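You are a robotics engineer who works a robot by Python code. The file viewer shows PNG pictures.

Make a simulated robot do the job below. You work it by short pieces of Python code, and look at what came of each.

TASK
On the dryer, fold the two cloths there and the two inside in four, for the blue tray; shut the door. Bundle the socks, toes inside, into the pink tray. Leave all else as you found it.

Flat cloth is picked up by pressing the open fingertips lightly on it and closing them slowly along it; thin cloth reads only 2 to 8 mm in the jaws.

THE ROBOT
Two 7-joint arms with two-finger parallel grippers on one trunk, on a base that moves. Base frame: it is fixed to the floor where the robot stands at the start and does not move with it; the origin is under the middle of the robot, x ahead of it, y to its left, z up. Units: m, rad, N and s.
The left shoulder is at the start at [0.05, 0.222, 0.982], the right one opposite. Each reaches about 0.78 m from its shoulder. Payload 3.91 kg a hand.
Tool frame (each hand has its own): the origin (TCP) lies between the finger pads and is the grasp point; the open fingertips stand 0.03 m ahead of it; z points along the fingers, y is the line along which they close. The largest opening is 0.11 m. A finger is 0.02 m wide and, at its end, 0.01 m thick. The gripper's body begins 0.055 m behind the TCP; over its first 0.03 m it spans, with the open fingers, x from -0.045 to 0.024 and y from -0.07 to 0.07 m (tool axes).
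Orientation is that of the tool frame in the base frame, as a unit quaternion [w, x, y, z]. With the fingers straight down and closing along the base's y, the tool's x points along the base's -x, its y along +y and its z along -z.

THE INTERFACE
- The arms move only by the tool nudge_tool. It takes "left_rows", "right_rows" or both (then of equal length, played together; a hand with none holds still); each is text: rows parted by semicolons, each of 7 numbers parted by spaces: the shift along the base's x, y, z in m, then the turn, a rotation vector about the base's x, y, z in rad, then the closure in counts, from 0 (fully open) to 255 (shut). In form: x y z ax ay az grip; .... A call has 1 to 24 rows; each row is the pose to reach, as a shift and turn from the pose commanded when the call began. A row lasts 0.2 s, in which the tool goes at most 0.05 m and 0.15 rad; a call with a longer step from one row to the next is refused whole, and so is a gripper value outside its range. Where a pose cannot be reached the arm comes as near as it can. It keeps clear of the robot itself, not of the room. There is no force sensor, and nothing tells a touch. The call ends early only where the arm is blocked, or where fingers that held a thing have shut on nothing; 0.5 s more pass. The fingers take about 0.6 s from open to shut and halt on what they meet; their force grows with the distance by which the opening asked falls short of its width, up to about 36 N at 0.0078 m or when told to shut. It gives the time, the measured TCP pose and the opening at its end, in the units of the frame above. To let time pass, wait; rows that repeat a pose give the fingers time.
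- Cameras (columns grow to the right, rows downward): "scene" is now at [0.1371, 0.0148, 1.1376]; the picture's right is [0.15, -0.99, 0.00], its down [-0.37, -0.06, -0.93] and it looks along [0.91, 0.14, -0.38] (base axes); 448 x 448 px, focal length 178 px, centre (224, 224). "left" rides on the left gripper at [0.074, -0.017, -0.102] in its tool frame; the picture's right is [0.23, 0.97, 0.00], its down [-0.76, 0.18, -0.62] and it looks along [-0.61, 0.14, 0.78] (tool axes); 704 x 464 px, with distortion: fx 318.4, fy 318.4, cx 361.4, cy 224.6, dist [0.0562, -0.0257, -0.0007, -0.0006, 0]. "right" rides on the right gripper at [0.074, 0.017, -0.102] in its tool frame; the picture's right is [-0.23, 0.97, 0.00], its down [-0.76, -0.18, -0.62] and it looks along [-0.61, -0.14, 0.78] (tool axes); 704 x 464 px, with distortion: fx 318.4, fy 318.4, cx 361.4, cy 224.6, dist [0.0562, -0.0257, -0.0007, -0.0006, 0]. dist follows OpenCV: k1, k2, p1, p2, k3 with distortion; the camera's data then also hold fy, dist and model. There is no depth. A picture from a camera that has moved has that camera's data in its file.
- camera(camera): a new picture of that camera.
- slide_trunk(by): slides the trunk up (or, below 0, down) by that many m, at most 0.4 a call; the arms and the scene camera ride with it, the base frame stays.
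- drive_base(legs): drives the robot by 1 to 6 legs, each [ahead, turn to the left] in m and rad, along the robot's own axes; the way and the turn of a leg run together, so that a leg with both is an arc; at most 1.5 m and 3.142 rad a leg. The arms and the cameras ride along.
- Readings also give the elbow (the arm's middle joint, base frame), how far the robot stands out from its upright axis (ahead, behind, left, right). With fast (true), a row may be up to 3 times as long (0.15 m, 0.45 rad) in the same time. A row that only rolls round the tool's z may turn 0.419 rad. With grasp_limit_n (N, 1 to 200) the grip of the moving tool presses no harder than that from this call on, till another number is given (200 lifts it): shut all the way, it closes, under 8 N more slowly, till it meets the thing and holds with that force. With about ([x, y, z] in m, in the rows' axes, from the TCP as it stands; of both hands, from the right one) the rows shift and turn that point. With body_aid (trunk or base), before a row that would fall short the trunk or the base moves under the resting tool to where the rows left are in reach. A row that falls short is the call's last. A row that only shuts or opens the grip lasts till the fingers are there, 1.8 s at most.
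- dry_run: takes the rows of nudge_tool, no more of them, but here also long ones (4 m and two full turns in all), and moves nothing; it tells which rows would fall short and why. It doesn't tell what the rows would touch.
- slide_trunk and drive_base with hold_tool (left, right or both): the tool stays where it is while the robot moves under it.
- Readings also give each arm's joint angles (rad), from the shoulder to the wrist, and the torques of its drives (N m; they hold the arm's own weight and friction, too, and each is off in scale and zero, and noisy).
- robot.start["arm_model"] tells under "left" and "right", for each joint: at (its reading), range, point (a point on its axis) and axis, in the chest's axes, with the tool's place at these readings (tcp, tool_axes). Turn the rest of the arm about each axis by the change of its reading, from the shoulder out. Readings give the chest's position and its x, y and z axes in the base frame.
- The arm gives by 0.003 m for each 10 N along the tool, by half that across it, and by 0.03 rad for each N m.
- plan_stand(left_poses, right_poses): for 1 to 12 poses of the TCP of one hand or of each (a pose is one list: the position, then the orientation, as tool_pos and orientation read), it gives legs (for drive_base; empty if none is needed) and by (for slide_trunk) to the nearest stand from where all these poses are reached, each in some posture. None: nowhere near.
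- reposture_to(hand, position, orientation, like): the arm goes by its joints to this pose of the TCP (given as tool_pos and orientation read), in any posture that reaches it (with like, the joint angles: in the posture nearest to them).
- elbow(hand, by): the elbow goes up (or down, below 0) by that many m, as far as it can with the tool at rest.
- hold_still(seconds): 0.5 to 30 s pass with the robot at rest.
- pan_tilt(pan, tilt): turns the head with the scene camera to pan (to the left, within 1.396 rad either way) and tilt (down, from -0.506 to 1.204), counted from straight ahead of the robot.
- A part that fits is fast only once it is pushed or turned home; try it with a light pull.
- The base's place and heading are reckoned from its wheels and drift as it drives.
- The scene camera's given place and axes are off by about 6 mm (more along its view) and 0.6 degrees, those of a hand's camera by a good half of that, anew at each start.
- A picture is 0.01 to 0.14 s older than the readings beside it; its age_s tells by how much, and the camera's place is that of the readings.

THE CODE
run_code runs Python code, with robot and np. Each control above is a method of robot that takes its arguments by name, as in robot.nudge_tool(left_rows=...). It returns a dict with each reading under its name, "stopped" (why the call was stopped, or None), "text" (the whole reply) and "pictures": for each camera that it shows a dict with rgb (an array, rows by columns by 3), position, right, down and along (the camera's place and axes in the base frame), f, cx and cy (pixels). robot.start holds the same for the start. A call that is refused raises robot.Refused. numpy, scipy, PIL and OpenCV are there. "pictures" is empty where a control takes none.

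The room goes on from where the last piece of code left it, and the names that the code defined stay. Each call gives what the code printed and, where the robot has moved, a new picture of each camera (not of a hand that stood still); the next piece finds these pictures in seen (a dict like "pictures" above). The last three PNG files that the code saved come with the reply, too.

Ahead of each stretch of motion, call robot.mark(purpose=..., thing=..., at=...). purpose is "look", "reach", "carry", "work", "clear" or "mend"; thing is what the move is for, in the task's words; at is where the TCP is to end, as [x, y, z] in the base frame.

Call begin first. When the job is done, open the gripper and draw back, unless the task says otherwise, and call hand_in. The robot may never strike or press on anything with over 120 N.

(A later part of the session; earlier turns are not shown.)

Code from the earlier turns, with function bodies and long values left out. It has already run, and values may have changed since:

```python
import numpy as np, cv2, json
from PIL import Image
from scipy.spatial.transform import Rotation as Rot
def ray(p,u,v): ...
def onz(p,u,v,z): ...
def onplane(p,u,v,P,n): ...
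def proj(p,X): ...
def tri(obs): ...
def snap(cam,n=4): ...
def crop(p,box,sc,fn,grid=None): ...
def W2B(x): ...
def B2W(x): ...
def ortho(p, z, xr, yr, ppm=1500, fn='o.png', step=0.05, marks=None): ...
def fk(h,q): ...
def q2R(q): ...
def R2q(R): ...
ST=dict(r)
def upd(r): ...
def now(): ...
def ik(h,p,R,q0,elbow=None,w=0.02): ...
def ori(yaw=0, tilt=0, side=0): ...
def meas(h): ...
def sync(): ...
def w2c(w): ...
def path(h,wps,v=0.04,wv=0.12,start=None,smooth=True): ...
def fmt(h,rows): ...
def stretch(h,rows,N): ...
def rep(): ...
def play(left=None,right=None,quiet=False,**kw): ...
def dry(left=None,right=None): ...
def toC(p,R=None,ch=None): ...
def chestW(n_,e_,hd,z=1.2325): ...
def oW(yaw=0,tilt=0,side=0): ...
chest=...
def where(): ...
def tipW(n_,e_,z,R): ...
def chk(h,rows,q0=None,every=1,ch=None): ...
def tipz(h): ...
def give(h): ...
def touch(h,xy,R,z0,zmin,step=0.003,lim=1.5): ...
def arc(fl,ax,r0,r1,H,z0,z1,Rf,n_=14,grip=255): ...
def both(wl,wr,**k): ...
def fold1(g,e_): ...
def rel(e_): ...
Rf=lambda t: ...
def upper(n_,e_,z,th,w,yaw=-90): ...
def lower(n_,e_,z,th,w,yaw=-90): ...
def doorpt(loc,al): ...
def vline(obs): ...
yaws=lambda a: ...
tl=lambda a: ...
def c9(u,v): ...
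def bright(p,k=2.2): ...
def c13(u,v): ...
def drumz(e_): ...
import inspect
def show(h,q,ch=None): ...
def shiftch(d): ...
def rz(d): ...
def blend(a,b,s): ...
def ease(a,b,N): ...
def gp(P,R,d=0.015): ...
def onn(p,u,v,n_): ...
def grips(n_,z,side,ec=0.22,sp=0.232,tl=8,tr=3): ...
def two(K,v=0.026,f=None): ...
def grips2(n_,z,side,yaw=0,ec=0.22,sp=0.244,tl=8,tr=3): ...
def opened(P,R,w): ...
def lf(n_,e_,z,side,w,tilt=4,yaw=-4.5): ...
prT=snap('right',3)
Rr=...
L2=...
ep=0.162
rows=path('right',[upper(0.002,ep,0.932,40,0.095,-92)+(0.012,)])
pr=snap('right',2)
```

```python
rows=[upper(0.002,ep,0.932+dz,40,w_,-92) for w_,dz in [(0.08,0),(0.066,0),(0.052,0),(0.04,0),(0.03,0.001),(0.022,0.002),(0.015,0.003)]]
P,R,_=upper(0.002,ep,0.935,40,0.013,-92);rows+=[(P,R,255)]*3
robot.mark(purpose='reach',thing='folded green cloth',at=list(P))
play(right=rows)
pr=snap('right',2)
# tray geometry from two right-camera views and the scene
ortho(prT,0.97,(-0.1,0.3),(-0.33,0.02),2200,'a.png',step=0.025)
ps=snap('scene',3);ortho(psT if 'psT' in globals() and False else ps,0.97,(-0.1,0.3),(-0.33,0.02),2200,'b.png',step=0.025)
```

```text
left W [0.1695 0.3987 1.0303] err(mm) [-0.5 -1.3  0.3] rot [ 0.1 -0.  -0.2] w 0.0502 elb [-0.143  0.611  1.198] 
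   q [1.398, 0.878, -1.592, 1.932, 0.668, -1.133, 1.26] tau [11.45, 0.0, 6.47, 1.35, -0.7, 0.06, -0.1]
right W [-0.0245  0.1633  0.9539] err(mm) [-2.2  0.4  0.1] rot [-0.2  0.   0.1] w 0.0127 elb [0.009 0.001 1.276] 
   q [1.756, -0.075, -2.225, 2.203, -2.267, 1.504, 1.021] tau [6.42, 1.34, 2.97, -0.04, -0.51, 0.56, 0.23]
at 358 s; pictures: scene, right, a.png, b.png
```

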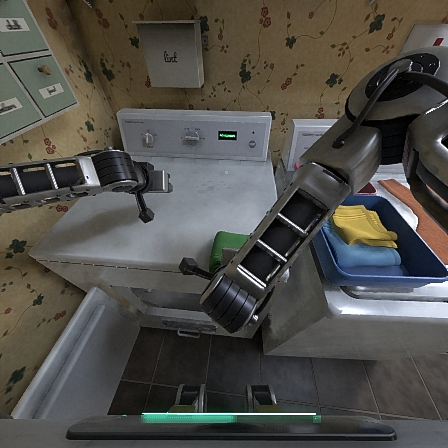

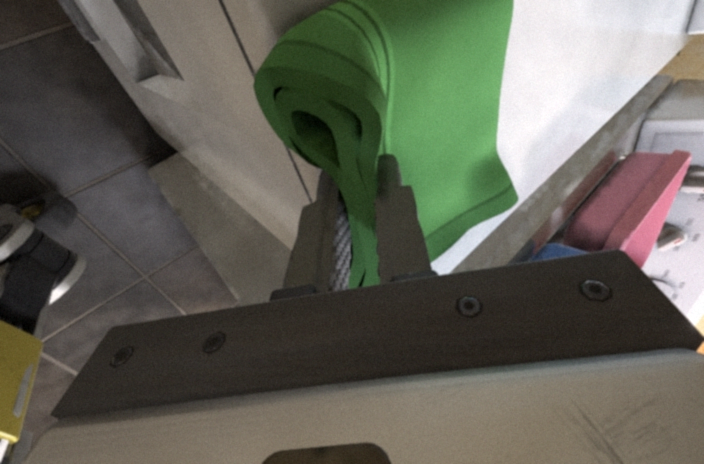

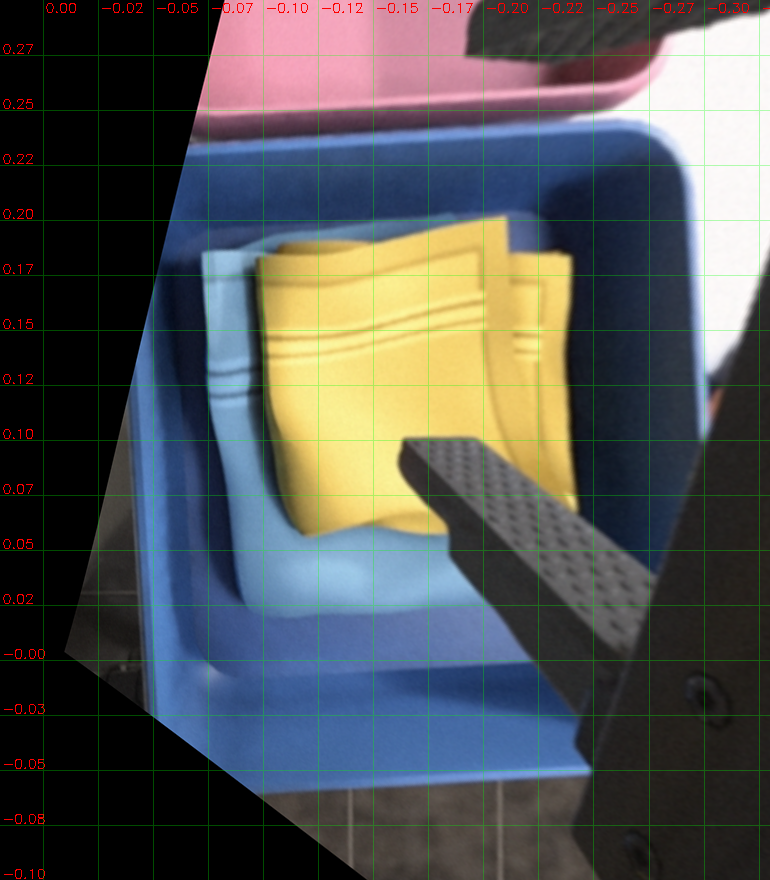

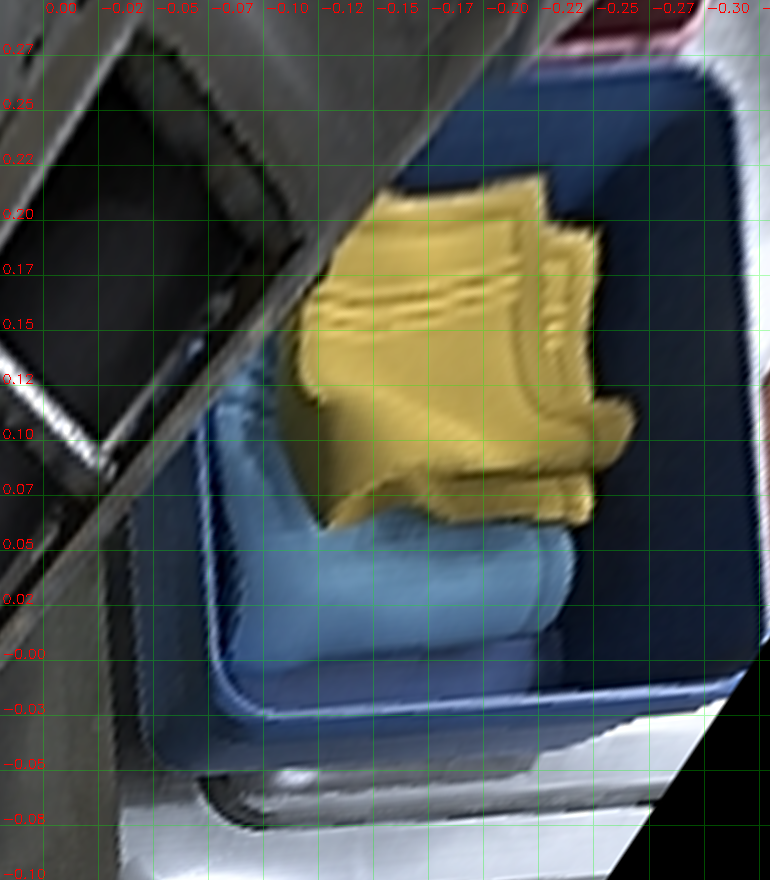

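```python
def tp(n_,e_,z,side,yaw=-90,g=255,tilt=0):
    R=oW(yaw,tilt,side);return (tipW(n_,e_,z,R),R,g)
rows=path('right',[tp(0.0,0.16,0.97,42,-92)+(0.02,),tp(0.06,0.14,1.06,44,-92)+(0.03,),tp(0.16,0.06,1.125,46,-90),tp(0.19,-0.05,1.135,48,-88),tp(0.175,-0.16,1.13,50,-88)],v=0.034)
chk('right',rows,every=3);r=dry(None,rows)
if 'every row' in r['text']:
    robot.mark(purpose='carry',thing='folded green cloth to the blue tray',at=list(tp(0.075,-0.16,1.0,45)[0]))
    play(right=rows)
    pr=snap('right',1);ps=snap('scene',2);crop(ps,(280,120,448,300),5,'b.png')
```

```text
0 [-0.021  0.162  0.973] [ 1.8  -0.05 -2.19  2.24 -2.24  1.52  1.01] err 0.0000 0.000 elb [ 0.01 -0.01  1.29]
3 [0.01  0.151 1.037] [ 1.97  0.1  -2.09  2.29 -2.13  1.49  0.85] err 0.0000 0.000 elb [-0.   -0.05  1.34]
6 [0.059 0.125 1.094] [ 2.12  0.31 -2.06  2.27 -2.07  1.39  0.6 ] err 0.0000 0.000 elb [-0.02 -0.12  1.38]
9 [0.119 0.076 1.133] [ 2.21  0.55 -2.12  2.2  -2.07  1.24  0.29] err 0.0000 0.000 elb [-0.05 -0.19  1.38]
12 [0.153 0.005 1.15 ] [ 2.28  0.82 -2.21  2.19 -2.11  1.12  0.02] err 0.0000 0.000 elb [-0.09 -0.25  1.36]
15 [ 0.164 -0.078  1.154] [ 2.36  1.12 -2.31  2.19 -2.13  1.02 -0.27] err 0.0000 0.000 elb [-0.14 -0.32  1.33]
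18 [ 0.152 -0.161  1.149] [ 2.45  1.47 -2.35  2.19 -2.12  1.   -0.63] err 0.0000 0.000 elb [-0.21 -0.36  1.26]
every row is in reach
left W [0.1699 0.399  1.03  ] err(mm) [-0.1 -1.   0. ] rot [ 0.1 -0.  -0.2] w 0.0502 elb [-0.143  0.612  1.197] 
   q [1.4, 0.878, -1.592, 1.934, 0.67, -1.133, 1.258] tau [12.21, 0.06, 5.98, 1.12, -0.71, 0.07, -0.1]
right W [ 0.1517 -0.1604  1.1491] err(mm) [-0.3  0.4 -0.2] rot [-0.1  0.1 -0. ] w 0.0124 elb [-0.21  -0.356  1.25 ] 
   q [2.234, 1.487, -2.115, 2.189, -2.121, 1.031, -0.648] tau [4.69, -4.96, 5.38, -0.45, -0.5, -0.53, 0.18]
at 363 s; pictures: scene, right, b.png
```

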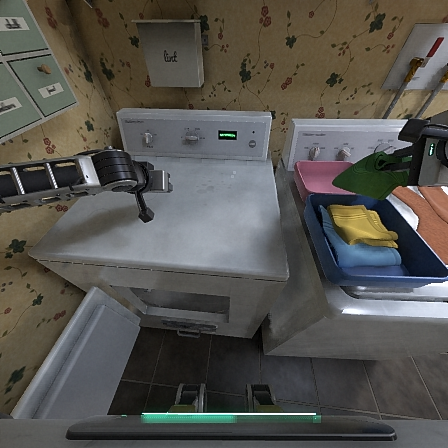

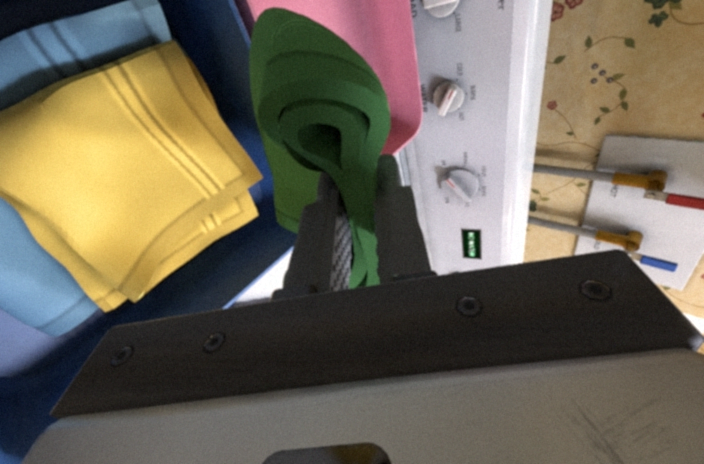

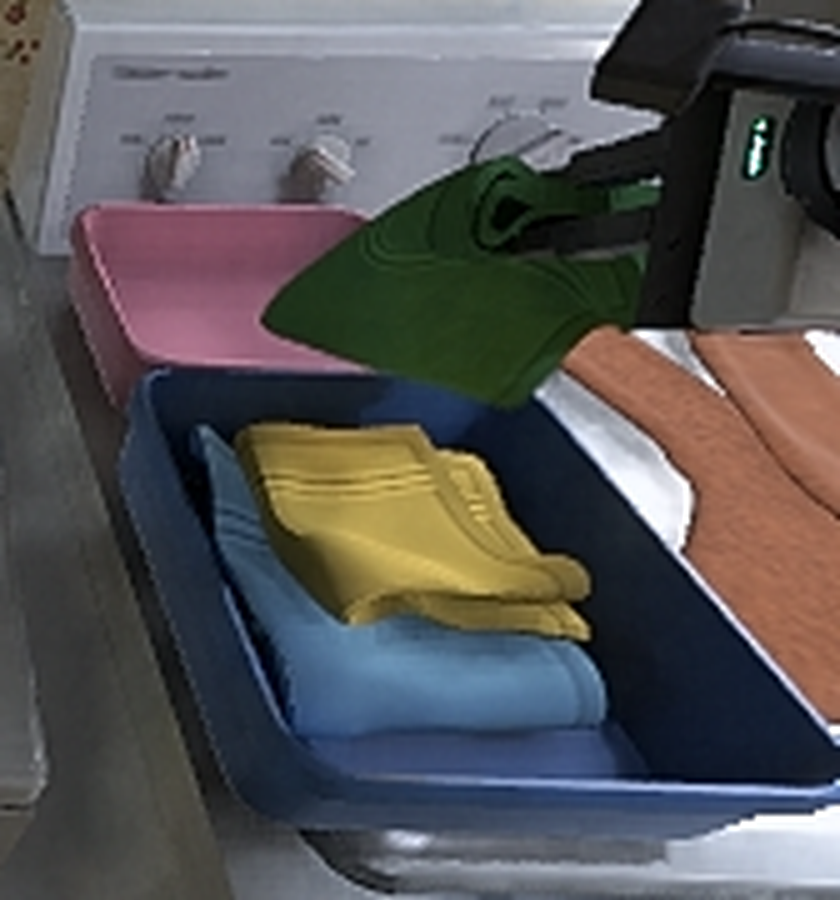

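```python
def S5(u,v): return (ps,280+u/5,120+v/5)
for nm,o in [('gl',[S5(262,320),(pr,268,10)]),('gr',[S5(512,408),(pr,278,222)]),('y far l',[S5(250,428),(pr,174,41),(prT,333,69)]),('y far r',[S5(418,426),(pr,262,178),(prT,387,185)]),('y near r top',[S5(588,575),(pr,135,298)]),('y near r bot',[S5(590,638),(pr,108,311)]),('y near l',[S5(345,620),(prT,192,143)]),('b far l',[S5(200,426),(prT,326,30)])]:
    X,e_=tri(o);print(nm,B2W(X).round(3),np.round(e_,4))
```

```text
gl [ 0.209 -0.094  1.049] [0.0027 0.0027]
gr [ 0.175 -0.226  1.023] [0.0019 0.0019]
y far l [ 0.174 -0.098  1.   ] [0.0033 0.0021 0.0013]
y far r [ 0.194 -0.202  0.991] [0.0026 0.0013 0.0014]
y near r top [ 0.073 -0.222  1.007] [0.0032 0.0032]
y near r bot [ 0.056 -0.234  0.979] [0.0027 0.0027]
y near l [ 0.058 -0.119  0.978] [0.0042 0.0042]
b far l [ 0.178 -0.075  0.994] [0.0017 0.0017]
at 363 s; pictures: none, as the robot has not moved
```

```python
def circ(cn,cz,r_,e_,angs,sides,yaw=-88):
    return [tp(cn-r_*np.sin(np.radians(a)),e_,cz+r_*np.cos(np.radians(a)),s,yaw) for a,s in zip(angs,sides)]
w=[tp(0.175,-0.158,1.112,54,-88)]+circ(0.172,0.996,0.109,-0.158,[12,25,40,55,68,79,84],[56,56,54,51,48,46,45])
rows=path('right',w,v=0.016)
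chk('right',rows,every=3);r=dry(None,rows)
if 'every row' in r['text']:
    play(right=rows)
    pr=snap('right',1);ps=snap('scene',2);crop(ps,(280,120,448,300),5,'b.png')
```

```text
0 [ 0.151 -0.16   1.139] [ 2.21  1.51 -2.14  2.21 -2.21  0.99 -0.6 ] err 0.0000 0.000 elb [-0.21 -0.36  1.25]
3 [ 0.124 -0.159  1.119] [ 2.16  1.63 -2.18  2.34 -2.41  0.96 -0.52] err 0.0000 0.000 elb [-0.24 -0.36  1.22]
6 [ 0.089 -0.159  1.104] [ 2.14  1.76 -2.18  2.46 -2.44  0.99 -0.55] err 0.0000 0.000 elb [-0.28 -0.36  1.2 ]
9 [ 0.059 -0.159  1.077] [ 2.07  1.84 -2.18  2.5  -2.43  1.   -0.6 ] err 0.0035 0.011 elb [-0.3  -0.36  1.19]
10 [ 0.054 -0.159  1.067] [ 2.04  1.84 -2.18  2.5  -2.43  0.99 -0.6 ] err 0.0041 0.013 elb [-0.3  -0.36  1.19]
11 [ 0.049 -0.159  1.057] [ 2.    1.84 -2.18  2.5  -2.44  0.98 -0.6 ] err 0.0045 0.014 elb [-0.3  -0.36  1.2 ]
12 [ 0.046 -0.159  1.047] [ 1.97  1.83 -2.19  2.5  -2.47  0.97 -0.57] err 0.0035 0.011 elb [-0.3  -0.36  1.2 ]
13 [ 0.043 -0.159  1.038] [ 1.94  1.83 -2.21  2.5  -2.5   0.96 -0.55] err 0.0024 0.007 elb [-0.3  -0.36  1.2 ]
14 [ 0.042 -0.159  1.029] [ 1.93  1.82 -2.23  2.5  -2.53  0.97 -0.53] err 0.0001 0.000 elb [-0.3  -0.36  1.2 ]
right hand would fall short: row 10, 11, 12, 13 (row 10: joint 4 at its end (1 is at the shoulder); short by 0.007 m and 0.017 rad; another posture of the arm reaches the last pose; with body_aid the robot looks for a place from which the rows are in reach)
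at 363 s; pictures: scene
```

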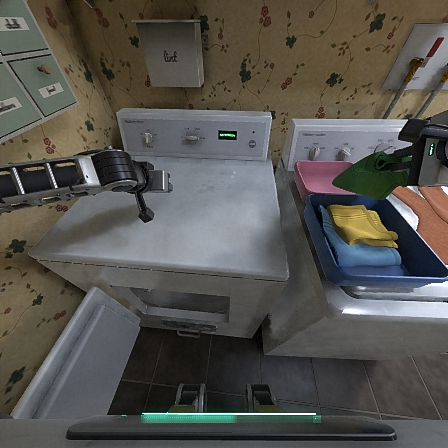

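```python
w=[tp(0.182,-0.158,1.112,54,-88)]+circ(0.181,0.996,0.109,-0.158,[12,25,40,55,68,79,84],[55,54,50,46,43,42,42])
rows=path('right',w,v=0.016)
chk('right',rows,every=3);r=dry(None,rows)
if 'every row' in r['text']:
    play(right=rows)
    pr=snap('right',1);ps=snap('scene',2);crop(ps,(280,120,448,300),5,'b.png')
```

```text
0 [ 0.155 -0.16   1.139] [ 2.2   1.49 -2.14  2.2  -2.21  0.98 -0.6 ] err 0.0000 0.000 elb [-0.21 -0.36  1.25]
3 [ 0.134 -0.159  1.12 ] [ 2.16  1.59 -2.17  2.3  -2.37  0.95 -0.52] err 0.0000 0.000 elb [-0.23 -0.36  1.23]
6 [ 0.099 -0.159  1.106] [ 2.15  1.69 -2.16  2.4  -2.35  1.02 -0.57] err 0.0000 0.000 elb [-0.26 -0.36  1.21]
9 [ 0.07  -0.159  1.079] [ 2.12  1.75 -2.17  2.46 -2.3   1.07 -0.62] err 0.0000 0.000 elb [-0.28 -0.36  1.2 ]
12 [ 0.057 -0.159  1.049] [ 2.07  1.77 -2.23  2.46 -2.35  1.05 -0.61] err 0.0000 0.000 elb [-0.28 -0.36  1.2 ]
14 [ 0.053 -0.159  1.03 ] [ 2.04  1.77 -2.29  2.46 -2.42  1.01 -0.57] err 0.0000 0.000 elb [-0.28 -0.36  1.2 ]
every row is in reach
left W [0.1698 0.3989 1.03  ] err(mm) [-0.2 -1.1  0. ] rot [ 0.1 -0.  -0.2] w 0.0502 elb [-0.143  0.611  1.197] 
   q [1.4, 0.878, -1.592, 1.934, 0.67, -1.133, 1.258] tau [11.59, -0.27, 6.23, 0.91, -0.82, 0.06, -0.05]
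right W [ 0.0516 -0.1583  1.0299] err(mm) [-0.9  0.4  0.2] rot [0.  0.1 0.2] w 0.0124 elb [-0.28  -0.363  1.207] 
   q [1.958, 1.754, -2.211, 2.459, -2.424, 1.002, -0.555] tau [1.97, -2.92, 4.34, 1.84, -0.31, -0.51, 0.13]
at 367 s; pictures: scene, right, b.png
```

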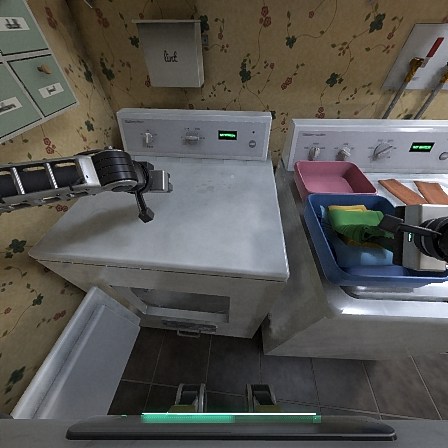

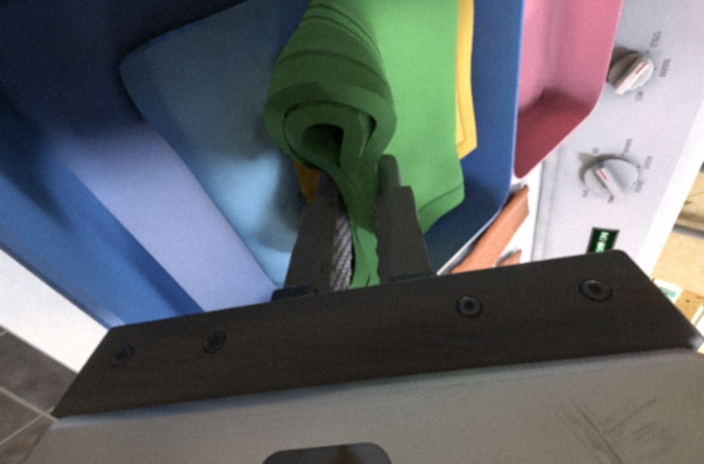

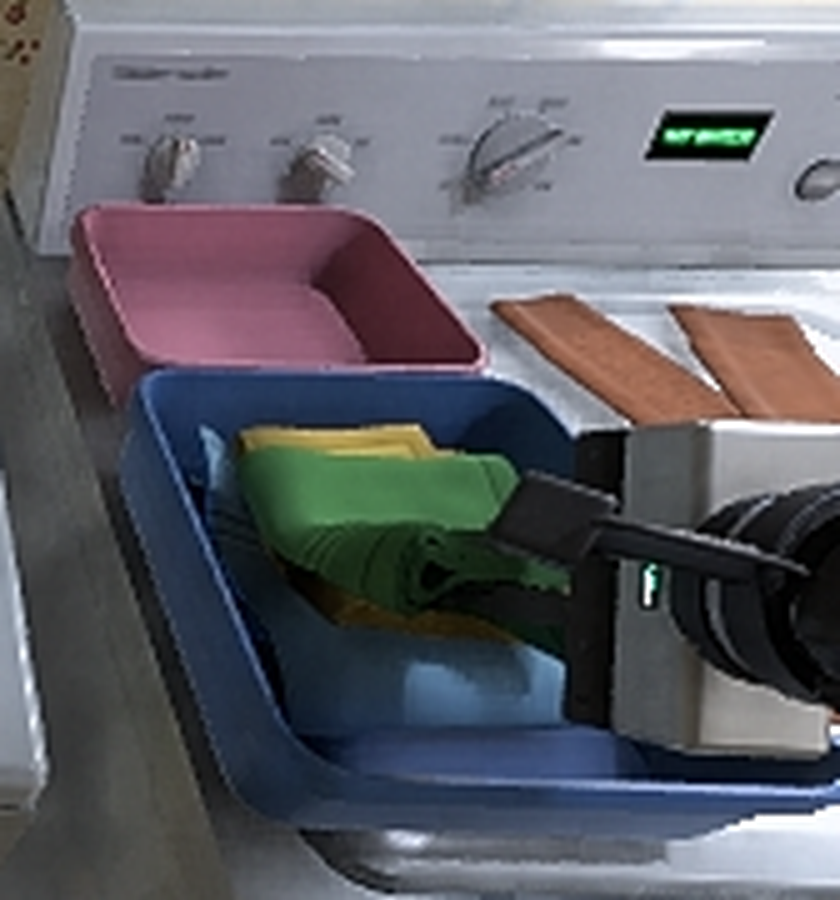

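```python
e_=-0.158
w=[upper(0.077,e_,1.010,40,0.04,-88)+(0.02,3),upper(0.06,e_,1.006,28,0.045,-88)+(0.009,),upper(0.036,e_,1.0,16,0.045,-88)+(0.009,),upper(0.032,e_,1.04,8,0.045,-88)+(0.02,),upper(0.09,e_-0.02,1.10,8,0.045,-88)+(0.035,)]
rows=path('right',w)
chk('right',rows,every=3);r=dry(None,rows)
if 'every row' in r['text']:
    robot.mark(purpose='clear',thing='folded green cloth',at=list(rows[-1][0]))
    play(right=rows)
    pr=snap('right',1);ps=snap('scene',2);crop(ps,(280,120,448,300),5,'b.png')
```

```text
0 [ 0.049 -0.159  1.027] [ 1.95  1.76 -2.22  2.46 -2.43  1.   -0.55] err 0.0000 0.000 elb [-0.28 -0.36  1.21]
3 [ 0.034 -0.159  1.021] [ 1.96  1.75 -2.18  2.46 -2.26  1.09 -0.63] err 0.0000 0.000 elb [-0.28 -0.36  1.21]
6 [ 0.013 -0.159  1.022] [ 2.    1.68 -2.12  2.41 -1.95  1.29 -0.72] err 0.0000 0.000 elb [-0.26 -0.36  1.22]
9 [ 0.006 -0.159  1.052] [ 2.07  1.6  -2.04  2.34 -1.69  1.47 -0.76] err 0.0000 0.000 elb [-0.24 -0.36  1.23]
12 [ 0.044 -0.172  1.107] [ 2.15  1.46 -1.96  2.12 -1.51  1.6  -0.86] err 0.0000 0.000 elb [-0.2  -0.35  1.25]
13 [ 0.064 -0.179  1.127] [ 2.17  1.41 -1.94  2.02 -1.47  1.62 -0.91] err 0.0000 0.000 elb [-0.19 -0.35  1.26]
every row is in reach
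left W [0.1698 0.3988 1.0299] err(mm) [-0.2 -1.2 -0.1] rot [ 0.1 -0.  -0.2] w 0.0502 elb [-0.143  0.611  1.197] 
   q [1.4, 0.878, -1.592, 1.934, 0.67, -1.133, 1.258] tau [11.75, 0.28, 6.25, 0.75, -0.68, 0.1, -0.19]
right W [ 0.063  -0.1788  1.1268] err(mm) [-0.5  0.2  0.2] rot [ 0.  -0.1 -0.1] w 0.0448 elb [-0.19 -0.35  1.26] 
   q [2.077, 1.415, -1.833, 2.023, -1.484, 1.641, -0.902] tau [4.68, -3.42, 4.81, -0.43, -0.17, -0.25, 0.11]
at 370 s; pictures: scene, right, b.png
```

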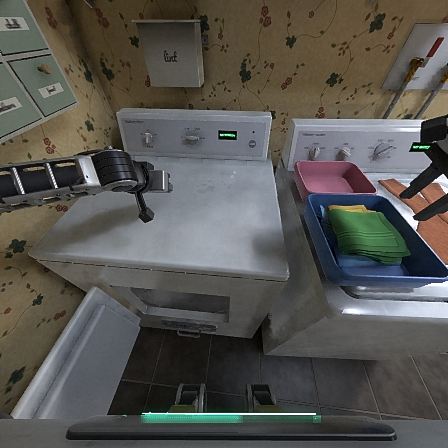

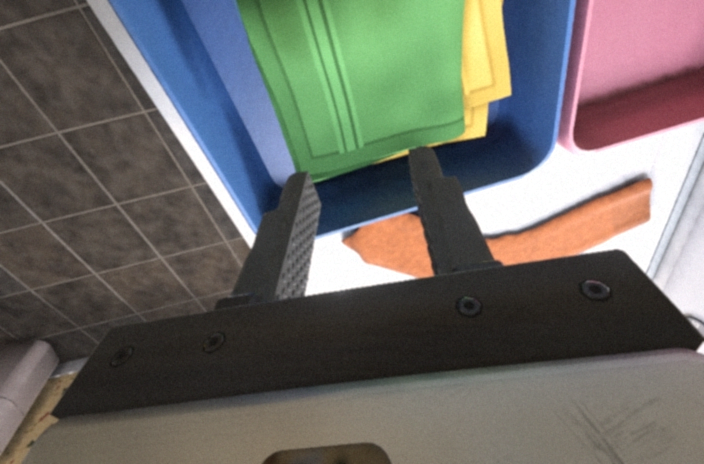

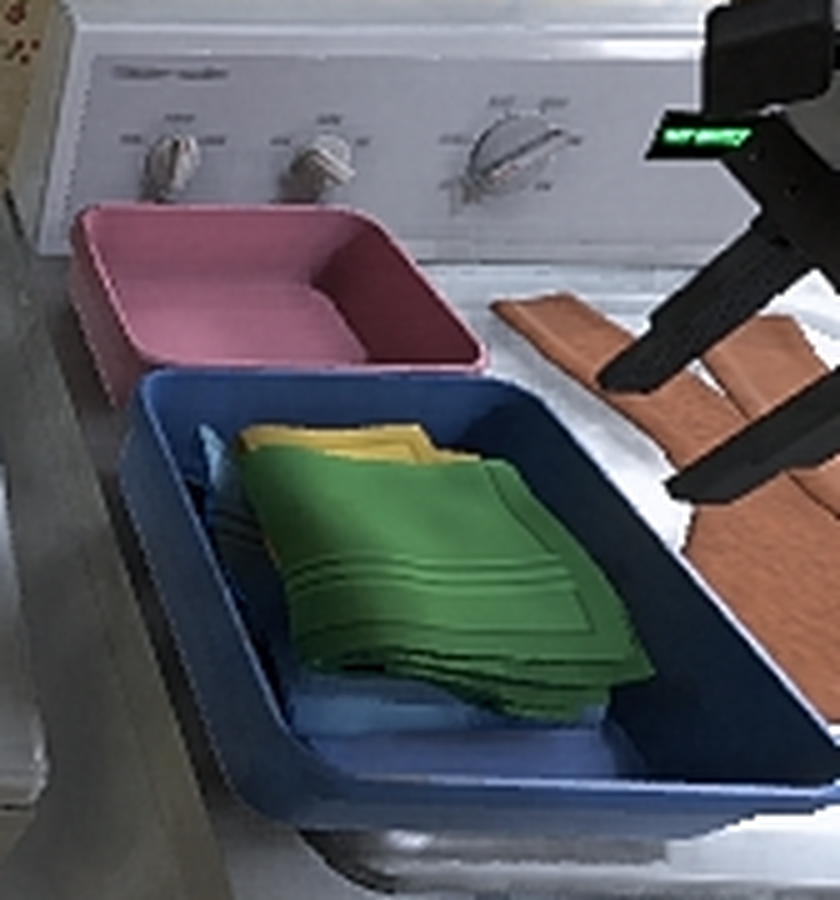

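```python
robot.mark(purpose='reach',thing='purple cloth in the dryer',at=list(W2B([0.245,0.39,0.28])))
r=upd(robot.drive_base(legs=[[-0.10,np.radians(-14)],[-0.20,np.radians(8)]]));print(r['stopped']);sync();rep();where()
c,Rc=chest();bx=np.array([*ST['robot x, y, heading'][:2],0]);hd=ST['robot x, y, heading'][2];Rb=Rot.from_euler('z',hd).as_matrix()
def RB(x,y,z): return bx+Rb@np.array([x,y,z])
wr=[(RB(0.26,-0.38,1.02),Rb@ori(-95,0,4),162),(RB(0.13,-0.41,0.89),Rb@ori(-100,0,0),162),(RB(0.05,-0.42,0.83),Rb@ori(-100,0,0),162)]
wl=[(RB(0.47,0.215,1.0),Rb@ori(0,65,0),w2c(0.07))]
L,Rr=both(wl,wr,v=0.045)
chk('left',L);chk('right',Rr,every=2);r=dry(L,Rr)
```

```text
None
left W [-0.1047  0.3615  1.0302] err(mm) [0. 0. 0.] rot [0. 0. 0.] w 0.0502 elb [-0.393  0.606  1.197] 
   q [1.398, 0.88, -1.59, 1.934, 0.672, -1.133, 1.257] tau [11.72, -0.58, 6.43, 1.44, -0.69, 0.05, -0.1]
right W [-0.2722 -0.2017  1.1265] err(mm) [0. 0. 0.] rot [0. 0. 0.] w 0.0448 elb [-0.543 -0.345  1.26 ] 
   q [2.075, 1.415, -1.833, 2.025, -1.487, 1.639, -0.901] tau [4.6, -3.91, 4.75, -0.71, -0.11, -0.19, 0.14]
base [-0.6481  0.1658  0.    ] -0.21307356545118067 chest z 1.2326
0 [-0.129  0.367  1.02 ] [ 1.31  0.95 -1.61  2.07  0.42 -1.14  1.4 ] err 0.0000 0.000 elb [-0.41  0.62  1.18]
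1 [-0.153  0.373  1.01 ] [ 1.22  1.01 -1.63  2.17  0.16 -1.16  1.54] err 0.0000 0.000 elb [-0.43  0.63  1.17]
2 [-0.177  0.379  1.   ] [ 1.11  1.06 -1.67  2.24 -0.12 -1.19  1.67] err 0.0000 0.000 elb [-0.45  0.64  1.16]
0 [-0.302 -0.205  1.1  ] [ 2.05  1.52 -1.86  2.13 -1.53  1.62 -0.89] err 0.0000 0.000 elb [-0.57 -0.35  1.24]
2 [-0.36  -0.212  1.047] [ 1.98  1.74 -1.93  2.31 -1.64  1.58 -0.91] err 0.0000 0.000 elb [-0.63 -0.35  1.21]
4 [-0.416 -0.221  0.994] [ 1.87  1.96 -2.02  2.41 -1.8   1.5  -0.98] err 0.0000 0.000 elb [-0.69 -0.34  1.2 ]
6 [-0.468 -0.233  0.942] [ 1.77  2.14 -2.16  2.43 -1.98  1.36 -1.07] err 0.0000 0.000 elb [-0.74 -0.31  1.19]
8 [-0.52  -0.245  0.89 ] [ 1.69  2.27 -2.33  2.37 -2.13  1.19 -1.16] err 0.0000 0.000 elb [-0.78 -0.29  1.2 ]
10 [-0.573 -0.251  0.85 ] [ 1.63  2.39 -2.46  2.29 -2.25  1.01 -1.27] err 0.0000 0.000 elb [-0.81 -0.26  1.2 ]
11 [-0.6   -0.254  0.83 ] [ 1.62  2.44 -2.53  2.24 -2.29  0.91 -1.33] err 0.0000 0.000 elb [-0.82 -0.25  1.21]
every row is in reach
at 372 s; pictures: scene, right, left
```

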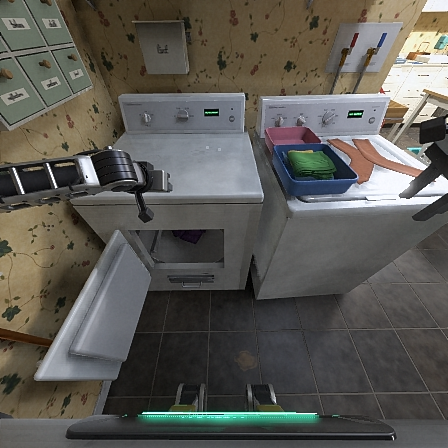

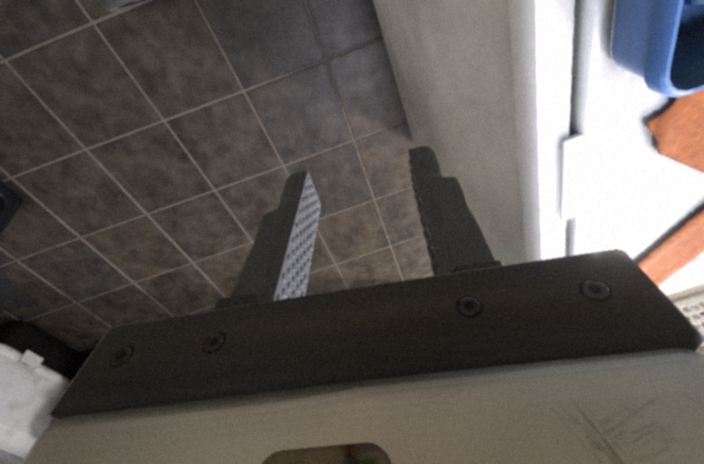

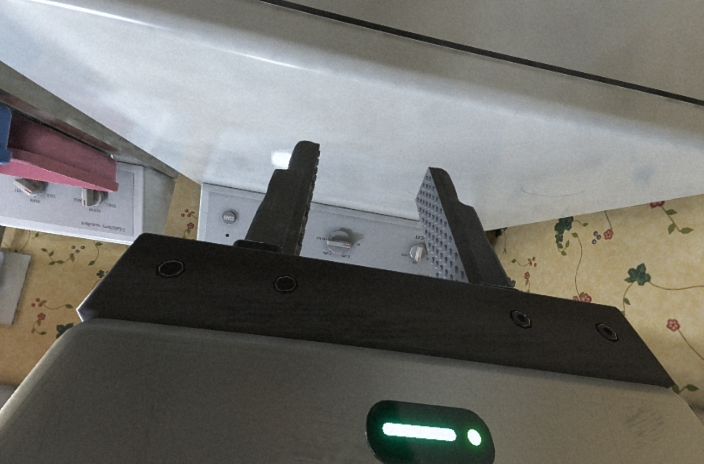

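```python
wr=[(RB(0.26,-0.38,1.02),Rb@ori(-95,0,4),162),(RB(0.10,-0.41,0.87),Rb@ori(-100,0,0),162)]
wl=[(RB(0.47,0.215,1.0),Rb@ori(0,62,0),w2c(0.07))]
L,Rr=both(wl,wr,v=0.045)
play(L,Rr,quiet=True)
r=upd(robot.elbow(hand='left',by=-0.25));print(r['text'][:200]);rep()
```

```text
clock: 378.3
left_tool_pos: [0.9809, 0.0226, 0.9999]
left_orientation: [0.488, 0.272, 0.813, -0.164]
left_width: 0.0683
left_joint angles: [-0.028, 0.138, -0.106, 2.241, -0.04, -1.129, 0.19]
left_join
left W [-0.1772  0.3802  0.9999] err(mm) [ 0.1  1.2 -0.1] rot [-0.   0.1 -0. ] w 0.0683 elb [-0.585  0.43   0.937] 
   q [-0.028, 0.138, -0.106, 2.241, -0.04, -1.129, 0.19] tau [6.28, 0.3, 0.39, 5.13, -0.39, 0.68, -0.07]
right W [-0.5502 -0.2443  0.8698] err(mm) [-0.6  0.3 -0.2] rot [ 0.1 -0.2  0.1] w 0.0416 elb [-0.773 -0.297  1.236] 
   q [1.468, 2.227, -2.344, 2.349, -2.203, 0.949, -1.098] tau [-2.23, 1.33, 3.05, 3.6, -0.02, -0.07, 0.12]
at 378 s; pictures: scene, right, left
```

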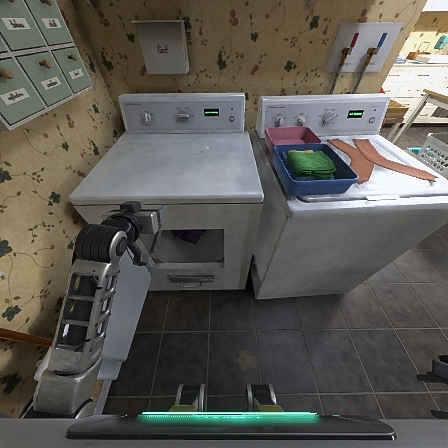

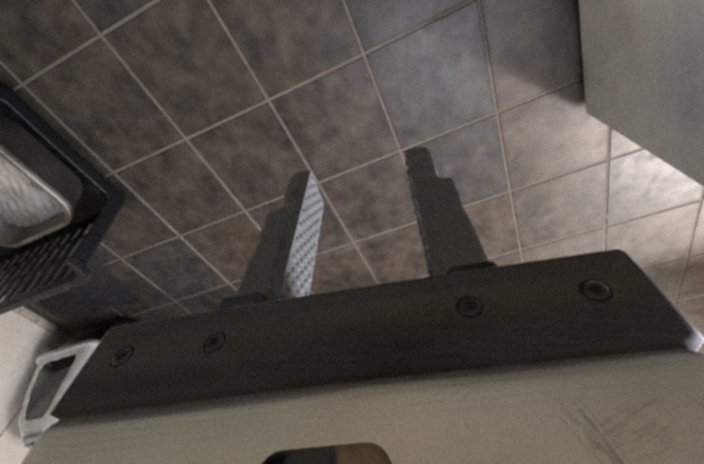

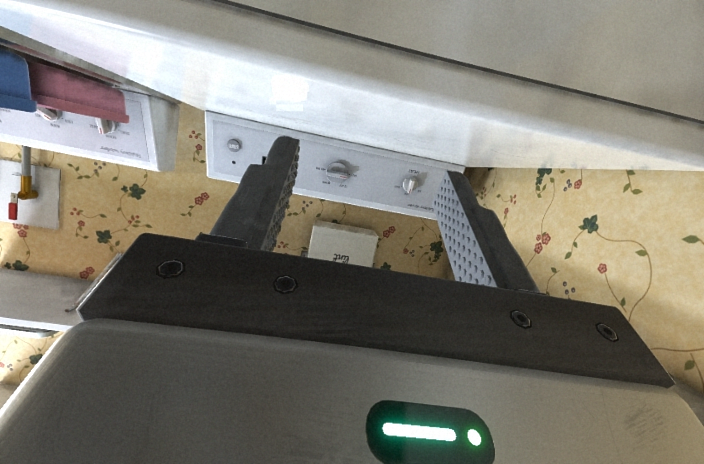

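```python
r=upd(robot.slide_trunk(by=-0.4));print(r['stopped'])
r=upd(robot.slide_trunk(by=-0.06));print(r['stopped']);sync();rep();where()
psA=snap('scene',4);crop(bright(psA,1.4),(100,80,330,280),4,'b.png')
```

```text
None
None
left W [-0.1771  0.3804  0.5496] err(mm) [0. 0. 0.] rot [0. 0. 0.] w 0.0683 elb [-0.586  0.427  0.486] 
   q [-0.028, 0.131, -0.101, 2.243, -0.038, -1.131, 0.18] tau [5.34, 0.34, 0.49, 4.67, -0.37, 0.85, -0.1]
right W [-0.5503 -0.2442  0.4193] err(mm) [0. 0. 0.] rot [0. 0. 0.] w 0.0416 elb [-0.773 -0.297  0.786] 
   q [1.464, 2.227, -2.34, 2.351, -2.203, 0.949, -1.098] tau [-1.71, 0.9, 2.78, 3.26, -0.08, -0.15, 0.16]
base [-0.6486  0.1658  0.    ] -0.21307356545118067 chest z 0.7818
at 385 s; pictures: scene, right, left, b.png
```

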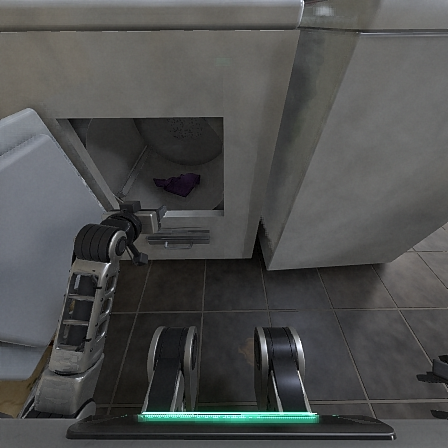

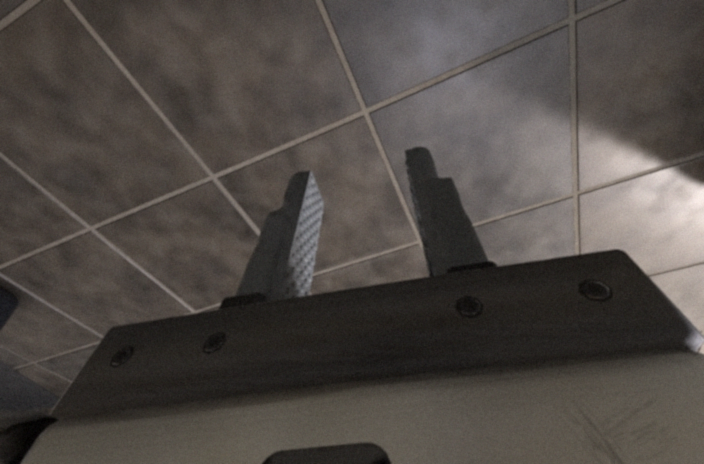

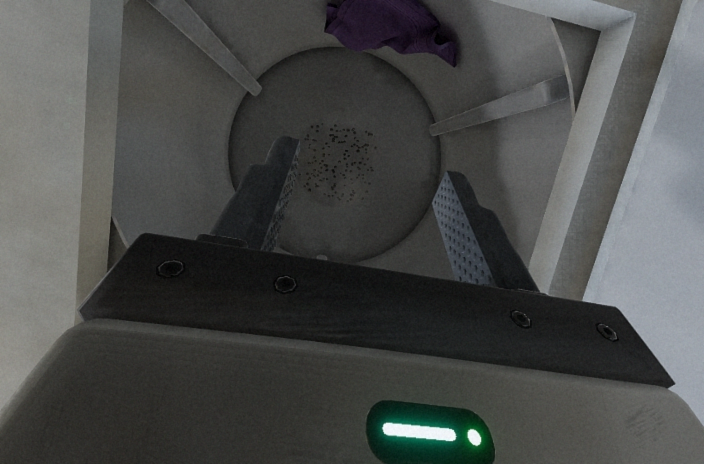

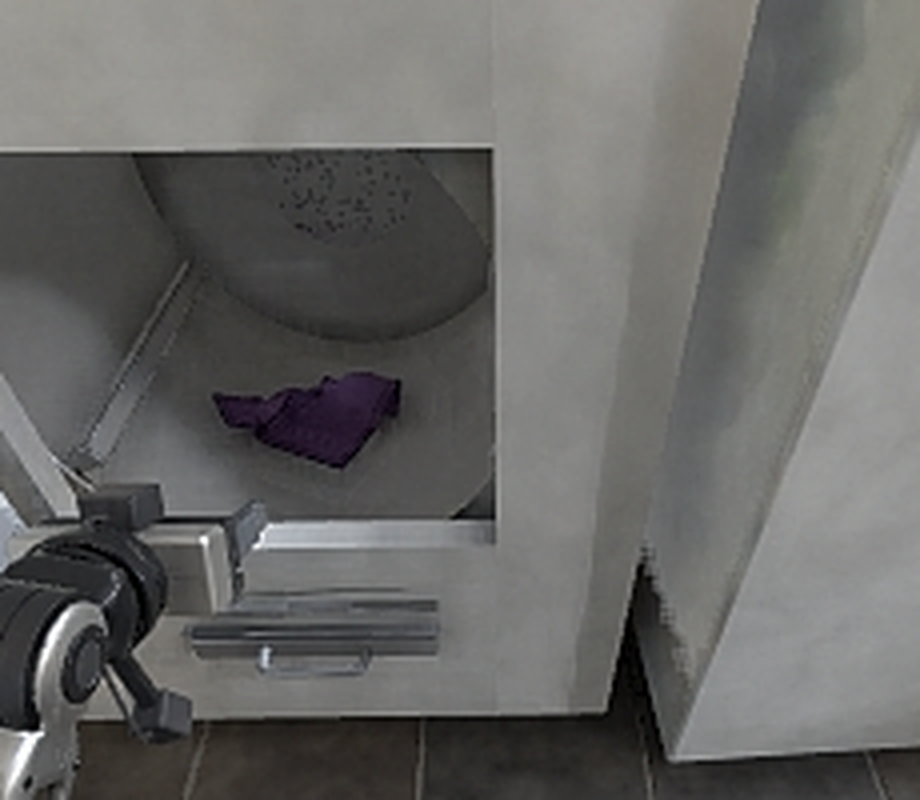

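```python
def S4(u,v): return (psA,100+u/4,80+v/4)
print('dryer foot r',B2W(onz(*S4(608,713),0.02)),'washer foot l',B2W(onz(*S4(675,762),0.02)))
print('sill r',B2W(onz(*S4(497,547),0.345)),'top r',B2W(onz(*S4(494,149),0.72)),'purple',B2W(onz(*S4(342,467),0.248)))
print('door corner',B2W(onz(psA,33,110,0.762)))
```

```text
dryer foot r [-0.0166  0.0087  0.02  ] washer foot l [-0.0912 -0.0723  0.02  ]
sill r [-0.0047  0.1641  0.345 ] top r [0.016  0.1664 0.72  ] purple [0.2426 0.3786 0.248 ]
door corner [-0.0662  0.5968  0.762 ]
at 385 s; pictures: none, as the robot has not moved
```

```python
r=upd(robot.drive_base(legs=[[0.318,0]]));print(r['stopped']);sync();where()
if not r['stopped']:
    w=[(W2B([0.18,0.383,0.46]),oW(0,42,0),w2c(0.06)),(W2B([0.225,0.385,0.355]),oW(0,22,0),w2c(0.06))]
    L=path('left',w,v=0.035);chk('left',L+path('left',[(tipW(0.27,0.39,0.247,oW(0,20,0)),oW(0,20,0),100)],start=L[-1]),every=2);r=dry(L,None)
    if 'every row' in r['text']:
        play(L,None)
        plA=snap('left',4);Image.fromarray(bright(plA,2.2)['rgb']).save('a.png');ortho(bright(plA,2.5),0.25,(0.18,0.45),(0.26,0.58),3000,'b.png',step=0.025)
```

```text
None
base [-0.3202  0.1673  0.    ] -0.1557777859380983 chest z 0.7818
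0 [0.158 0.381 0.519] [ 0.02  0.13 -0.1   2.14 -0.01 -1.19  0.17] err 0.0000 0.000 elb [-0.25  0.43  0.49]
2 [0.18  0.383 0.46 ] [ 0.14  0.12 -0.11  1.9   0.04 -1.3   0.15] err 0.0000 0.000 elb [-0.21  0.42  0.49]
4 [0.203 0.384 0.407] [ 0.27  0.11 -0.12  1.62  0.07 -1.32  0.13] err 0.0000 0.000 elb [-0.18  0.42  0.5 ]
6 [0.225 0.385 0.355] [ 0.42  0.08 -0.12  1.27  0.09 -1.3   0.1 ] err 0.0000 0.000 elb [-0.13  0.41  0.52]
8 [0.248 0.388 0.302] [ 0.55  0.06 -0.13  0.89  0.09 -1.07  0.07] err 0.0000 0.000 elb [-0.1   0.4   0.54]
9 [0.26  0.39  0.275] [ 0.67  0.04 -0.13  0.59  0.1  -0.91  0.05] err 0.0000 0.000 elb [-0.07  0.4   0.56]
every row is in reach
left W [0.2254 0.3851 0.3555] err(mm) [0.4 0.1 0.5] rot [0.2 0.1 0. ] w 0.0602 elb [-0.132  0.412  0.52 ] 
   q [0.428, 0.087, -0.131, 1.265, 0.093, -1.302, 0.106] tau [10.73, 0.73, 1.1, 5.99, -0.16, 0.11, -0.1]
right W [-0.2246 -0.246   0.4189] err(mm) [ 0.5 -0.   0. ] rot [-0.1 -0.  -0. ] w 0.0416 elb [-0.447 -0.299  0.786] 
   q [1.466, 2.227, -2.342, 2.351, -2.203, 0.949, -1.096] tau [-1.97, 1.09, 3.02, 3.66, 0.01, -0.1, 0.13]
at 389 s; pictures: scene, right, left, a.png, b.png
```

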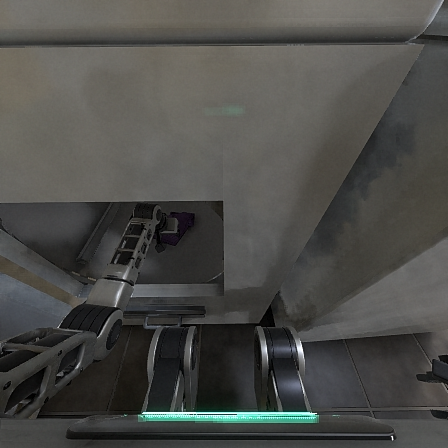

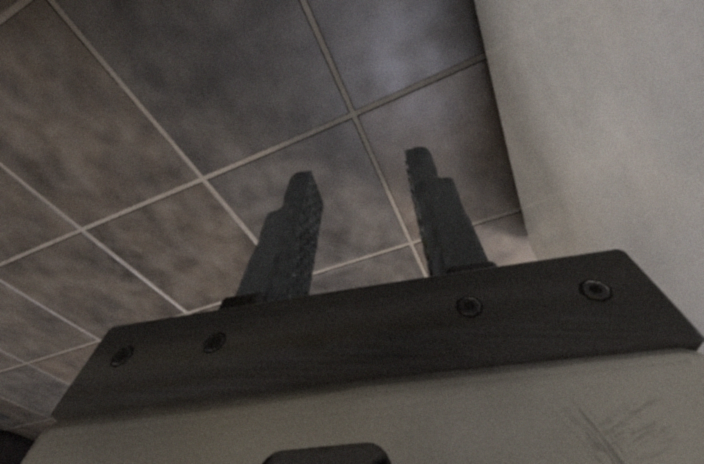

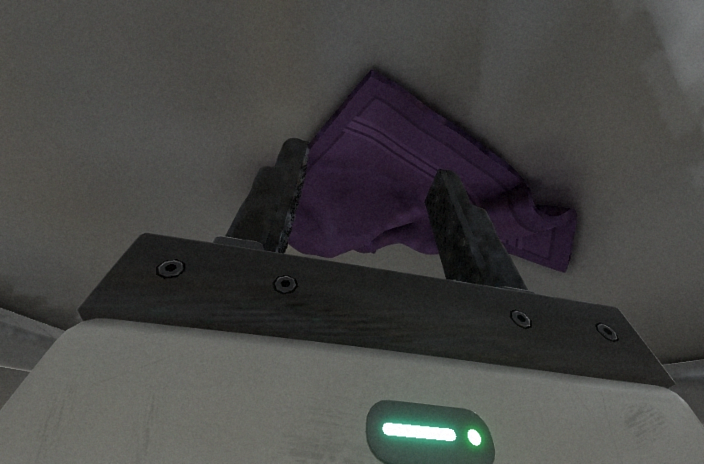

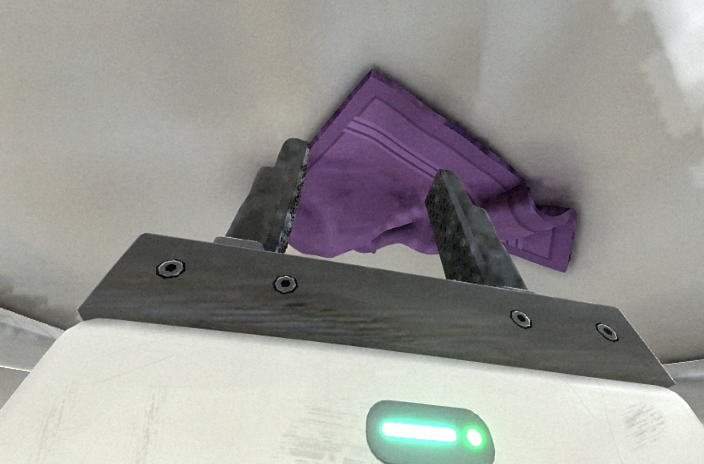

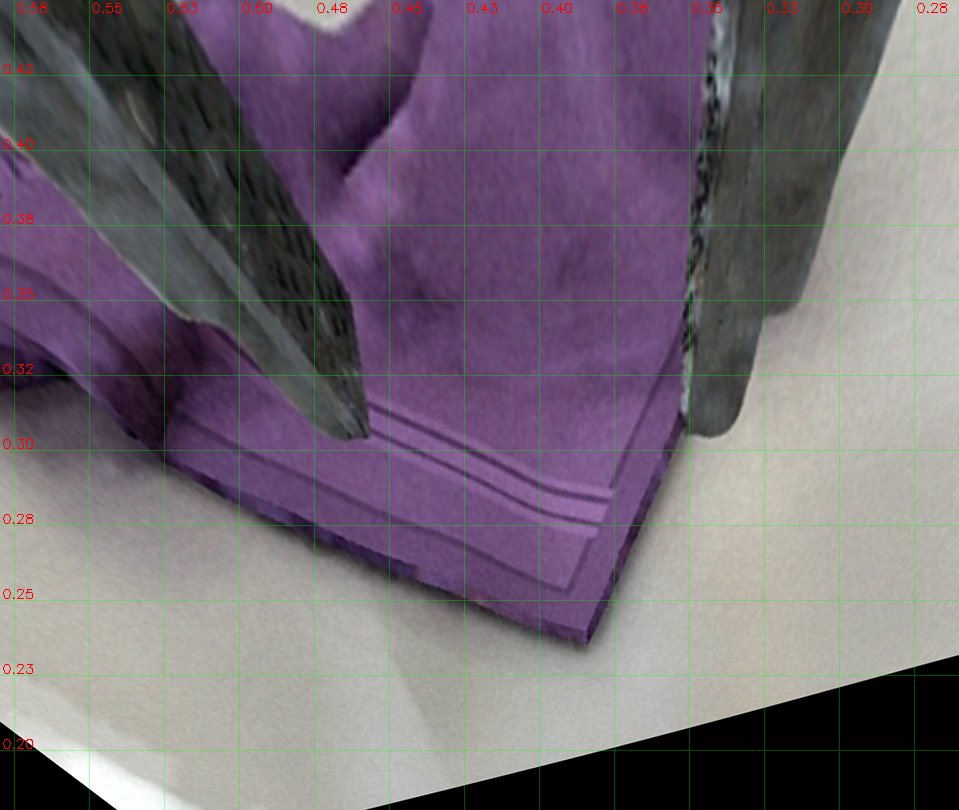

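```python
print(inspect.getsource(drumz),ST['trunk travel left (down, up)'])
Rp=oW(20,14,0);xy=(0.262,0.394)
L=path('left',[(tipW(*xy,0.275,Rp),Rp,w2c(0.075),0.03),(tipW(*xy,0.243,Rp),Rp,w2c(0.075),0.03)])
chk('left',L);r=dry(L,None)
```

```text
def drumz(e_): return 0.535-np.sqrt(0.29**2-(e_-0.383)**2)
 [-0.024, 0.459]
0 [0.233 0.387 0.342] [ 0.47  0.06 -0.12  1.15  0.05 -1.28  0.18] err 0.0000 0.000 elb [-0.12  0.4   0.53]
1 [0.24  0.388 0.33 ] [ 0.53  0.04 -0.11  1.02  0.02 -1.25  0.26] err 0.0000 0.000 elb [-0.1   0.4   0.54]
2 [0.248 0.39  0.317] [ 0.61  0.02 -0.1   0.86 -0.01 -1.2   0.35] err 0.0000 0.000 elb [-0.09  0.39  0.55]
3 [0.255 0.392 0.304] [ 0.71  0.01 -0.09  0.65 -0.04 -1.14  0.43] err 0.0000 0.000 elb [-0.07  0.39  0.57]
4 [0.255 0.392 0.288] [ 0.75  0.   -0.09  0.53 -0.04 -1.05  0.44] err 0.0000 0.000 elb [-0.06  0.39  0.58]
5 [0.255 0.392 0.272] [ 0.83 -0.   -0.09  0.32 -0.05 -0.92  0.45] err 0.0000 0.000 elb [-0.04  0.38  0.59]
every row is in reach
at 389 s; pictures: scene
```

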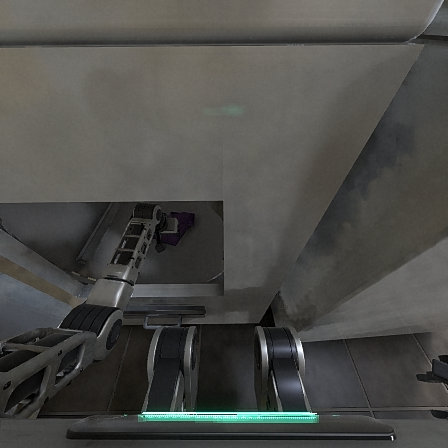

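```python
Rp=oW(21,16,0);xy=(0.263,0.394)
play(left=path('left',[(tipW(*xy,0.262,Rp),Rp,w2c(0.072),0.025)]),quiet=True)
z=touch('left',xy,Rp,0.253,0.241,step=0.003,lim=1.8)
plB=snap('left',3);Image.fromarray(bright(plB,2.2)['rgb']).save('a.png')
```

```text
cmd 0.2530 tip 0.2595 give 6.5 [8.74, -0.84, 0.0, 1.61, 0.27, 0.76, -0.04] [ 0.5 -0.3  0.1]
at 391 s; pictures: scene, left, a.png
```

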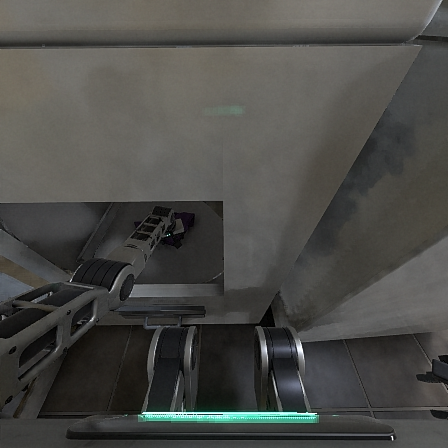

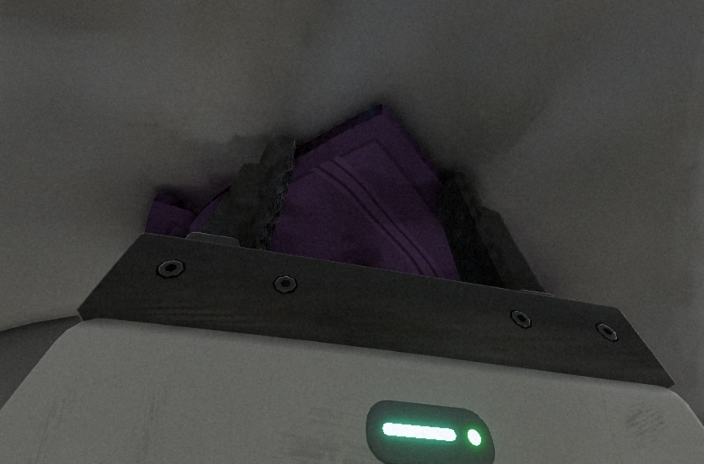

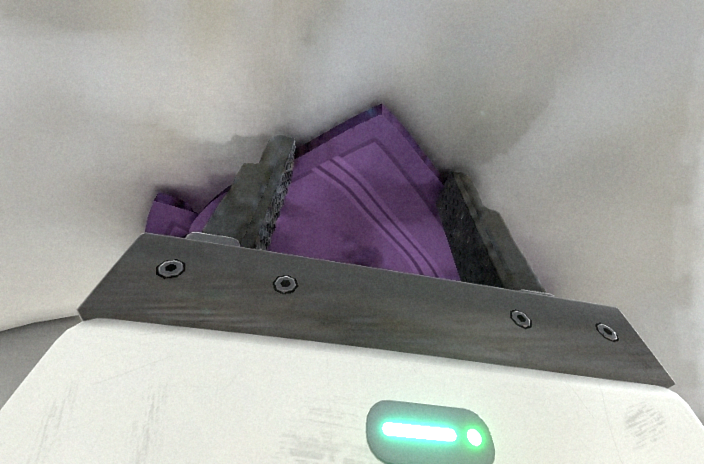

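```python
P=tipW(*xy,0.2555,Rp);P2=tipW(*xy,0.2545,Rp)
play(left=path('left',[(P,Rp,None,0.03,1),(P2,Rp,245,0.03,11),(P2,Rp,255,0.03,2)]))
plB=snap('left',3);Image.fromarray(bright(plB,2.2)['rgb']).save('a.png')
```

```text
left W [0.2545 0.391  0.2836] err(mm) [-0.8  0.   0.3] rot [-0.  -0.1  0.2] w 0.0043 elb [-0.063  0.391  0.57 ] 
   q [0.716, 0.023, -0.175, 0.562, -0.005, -1.021, 0.511] tau [12.45, -0.7, -0.2, 4.51, -0.29, 0.0, -0.13]
right W [-0.2246 -0.246   0.4188] err(mm) [ 0.5 -0.  -0.1] rot [-0.1 -0.  -0. ] w 0.0416 elb [-0.447 -0.299  0.786] 
   q [1.466, 2.227, -2.342, 2.351, -2.203, 0.949, -1.096] tau [-2.04, 1.13, 2.97, 3.66, 0.01, -0.06, 0.13]
at 397 s; pictures: scene, left, a.png
```

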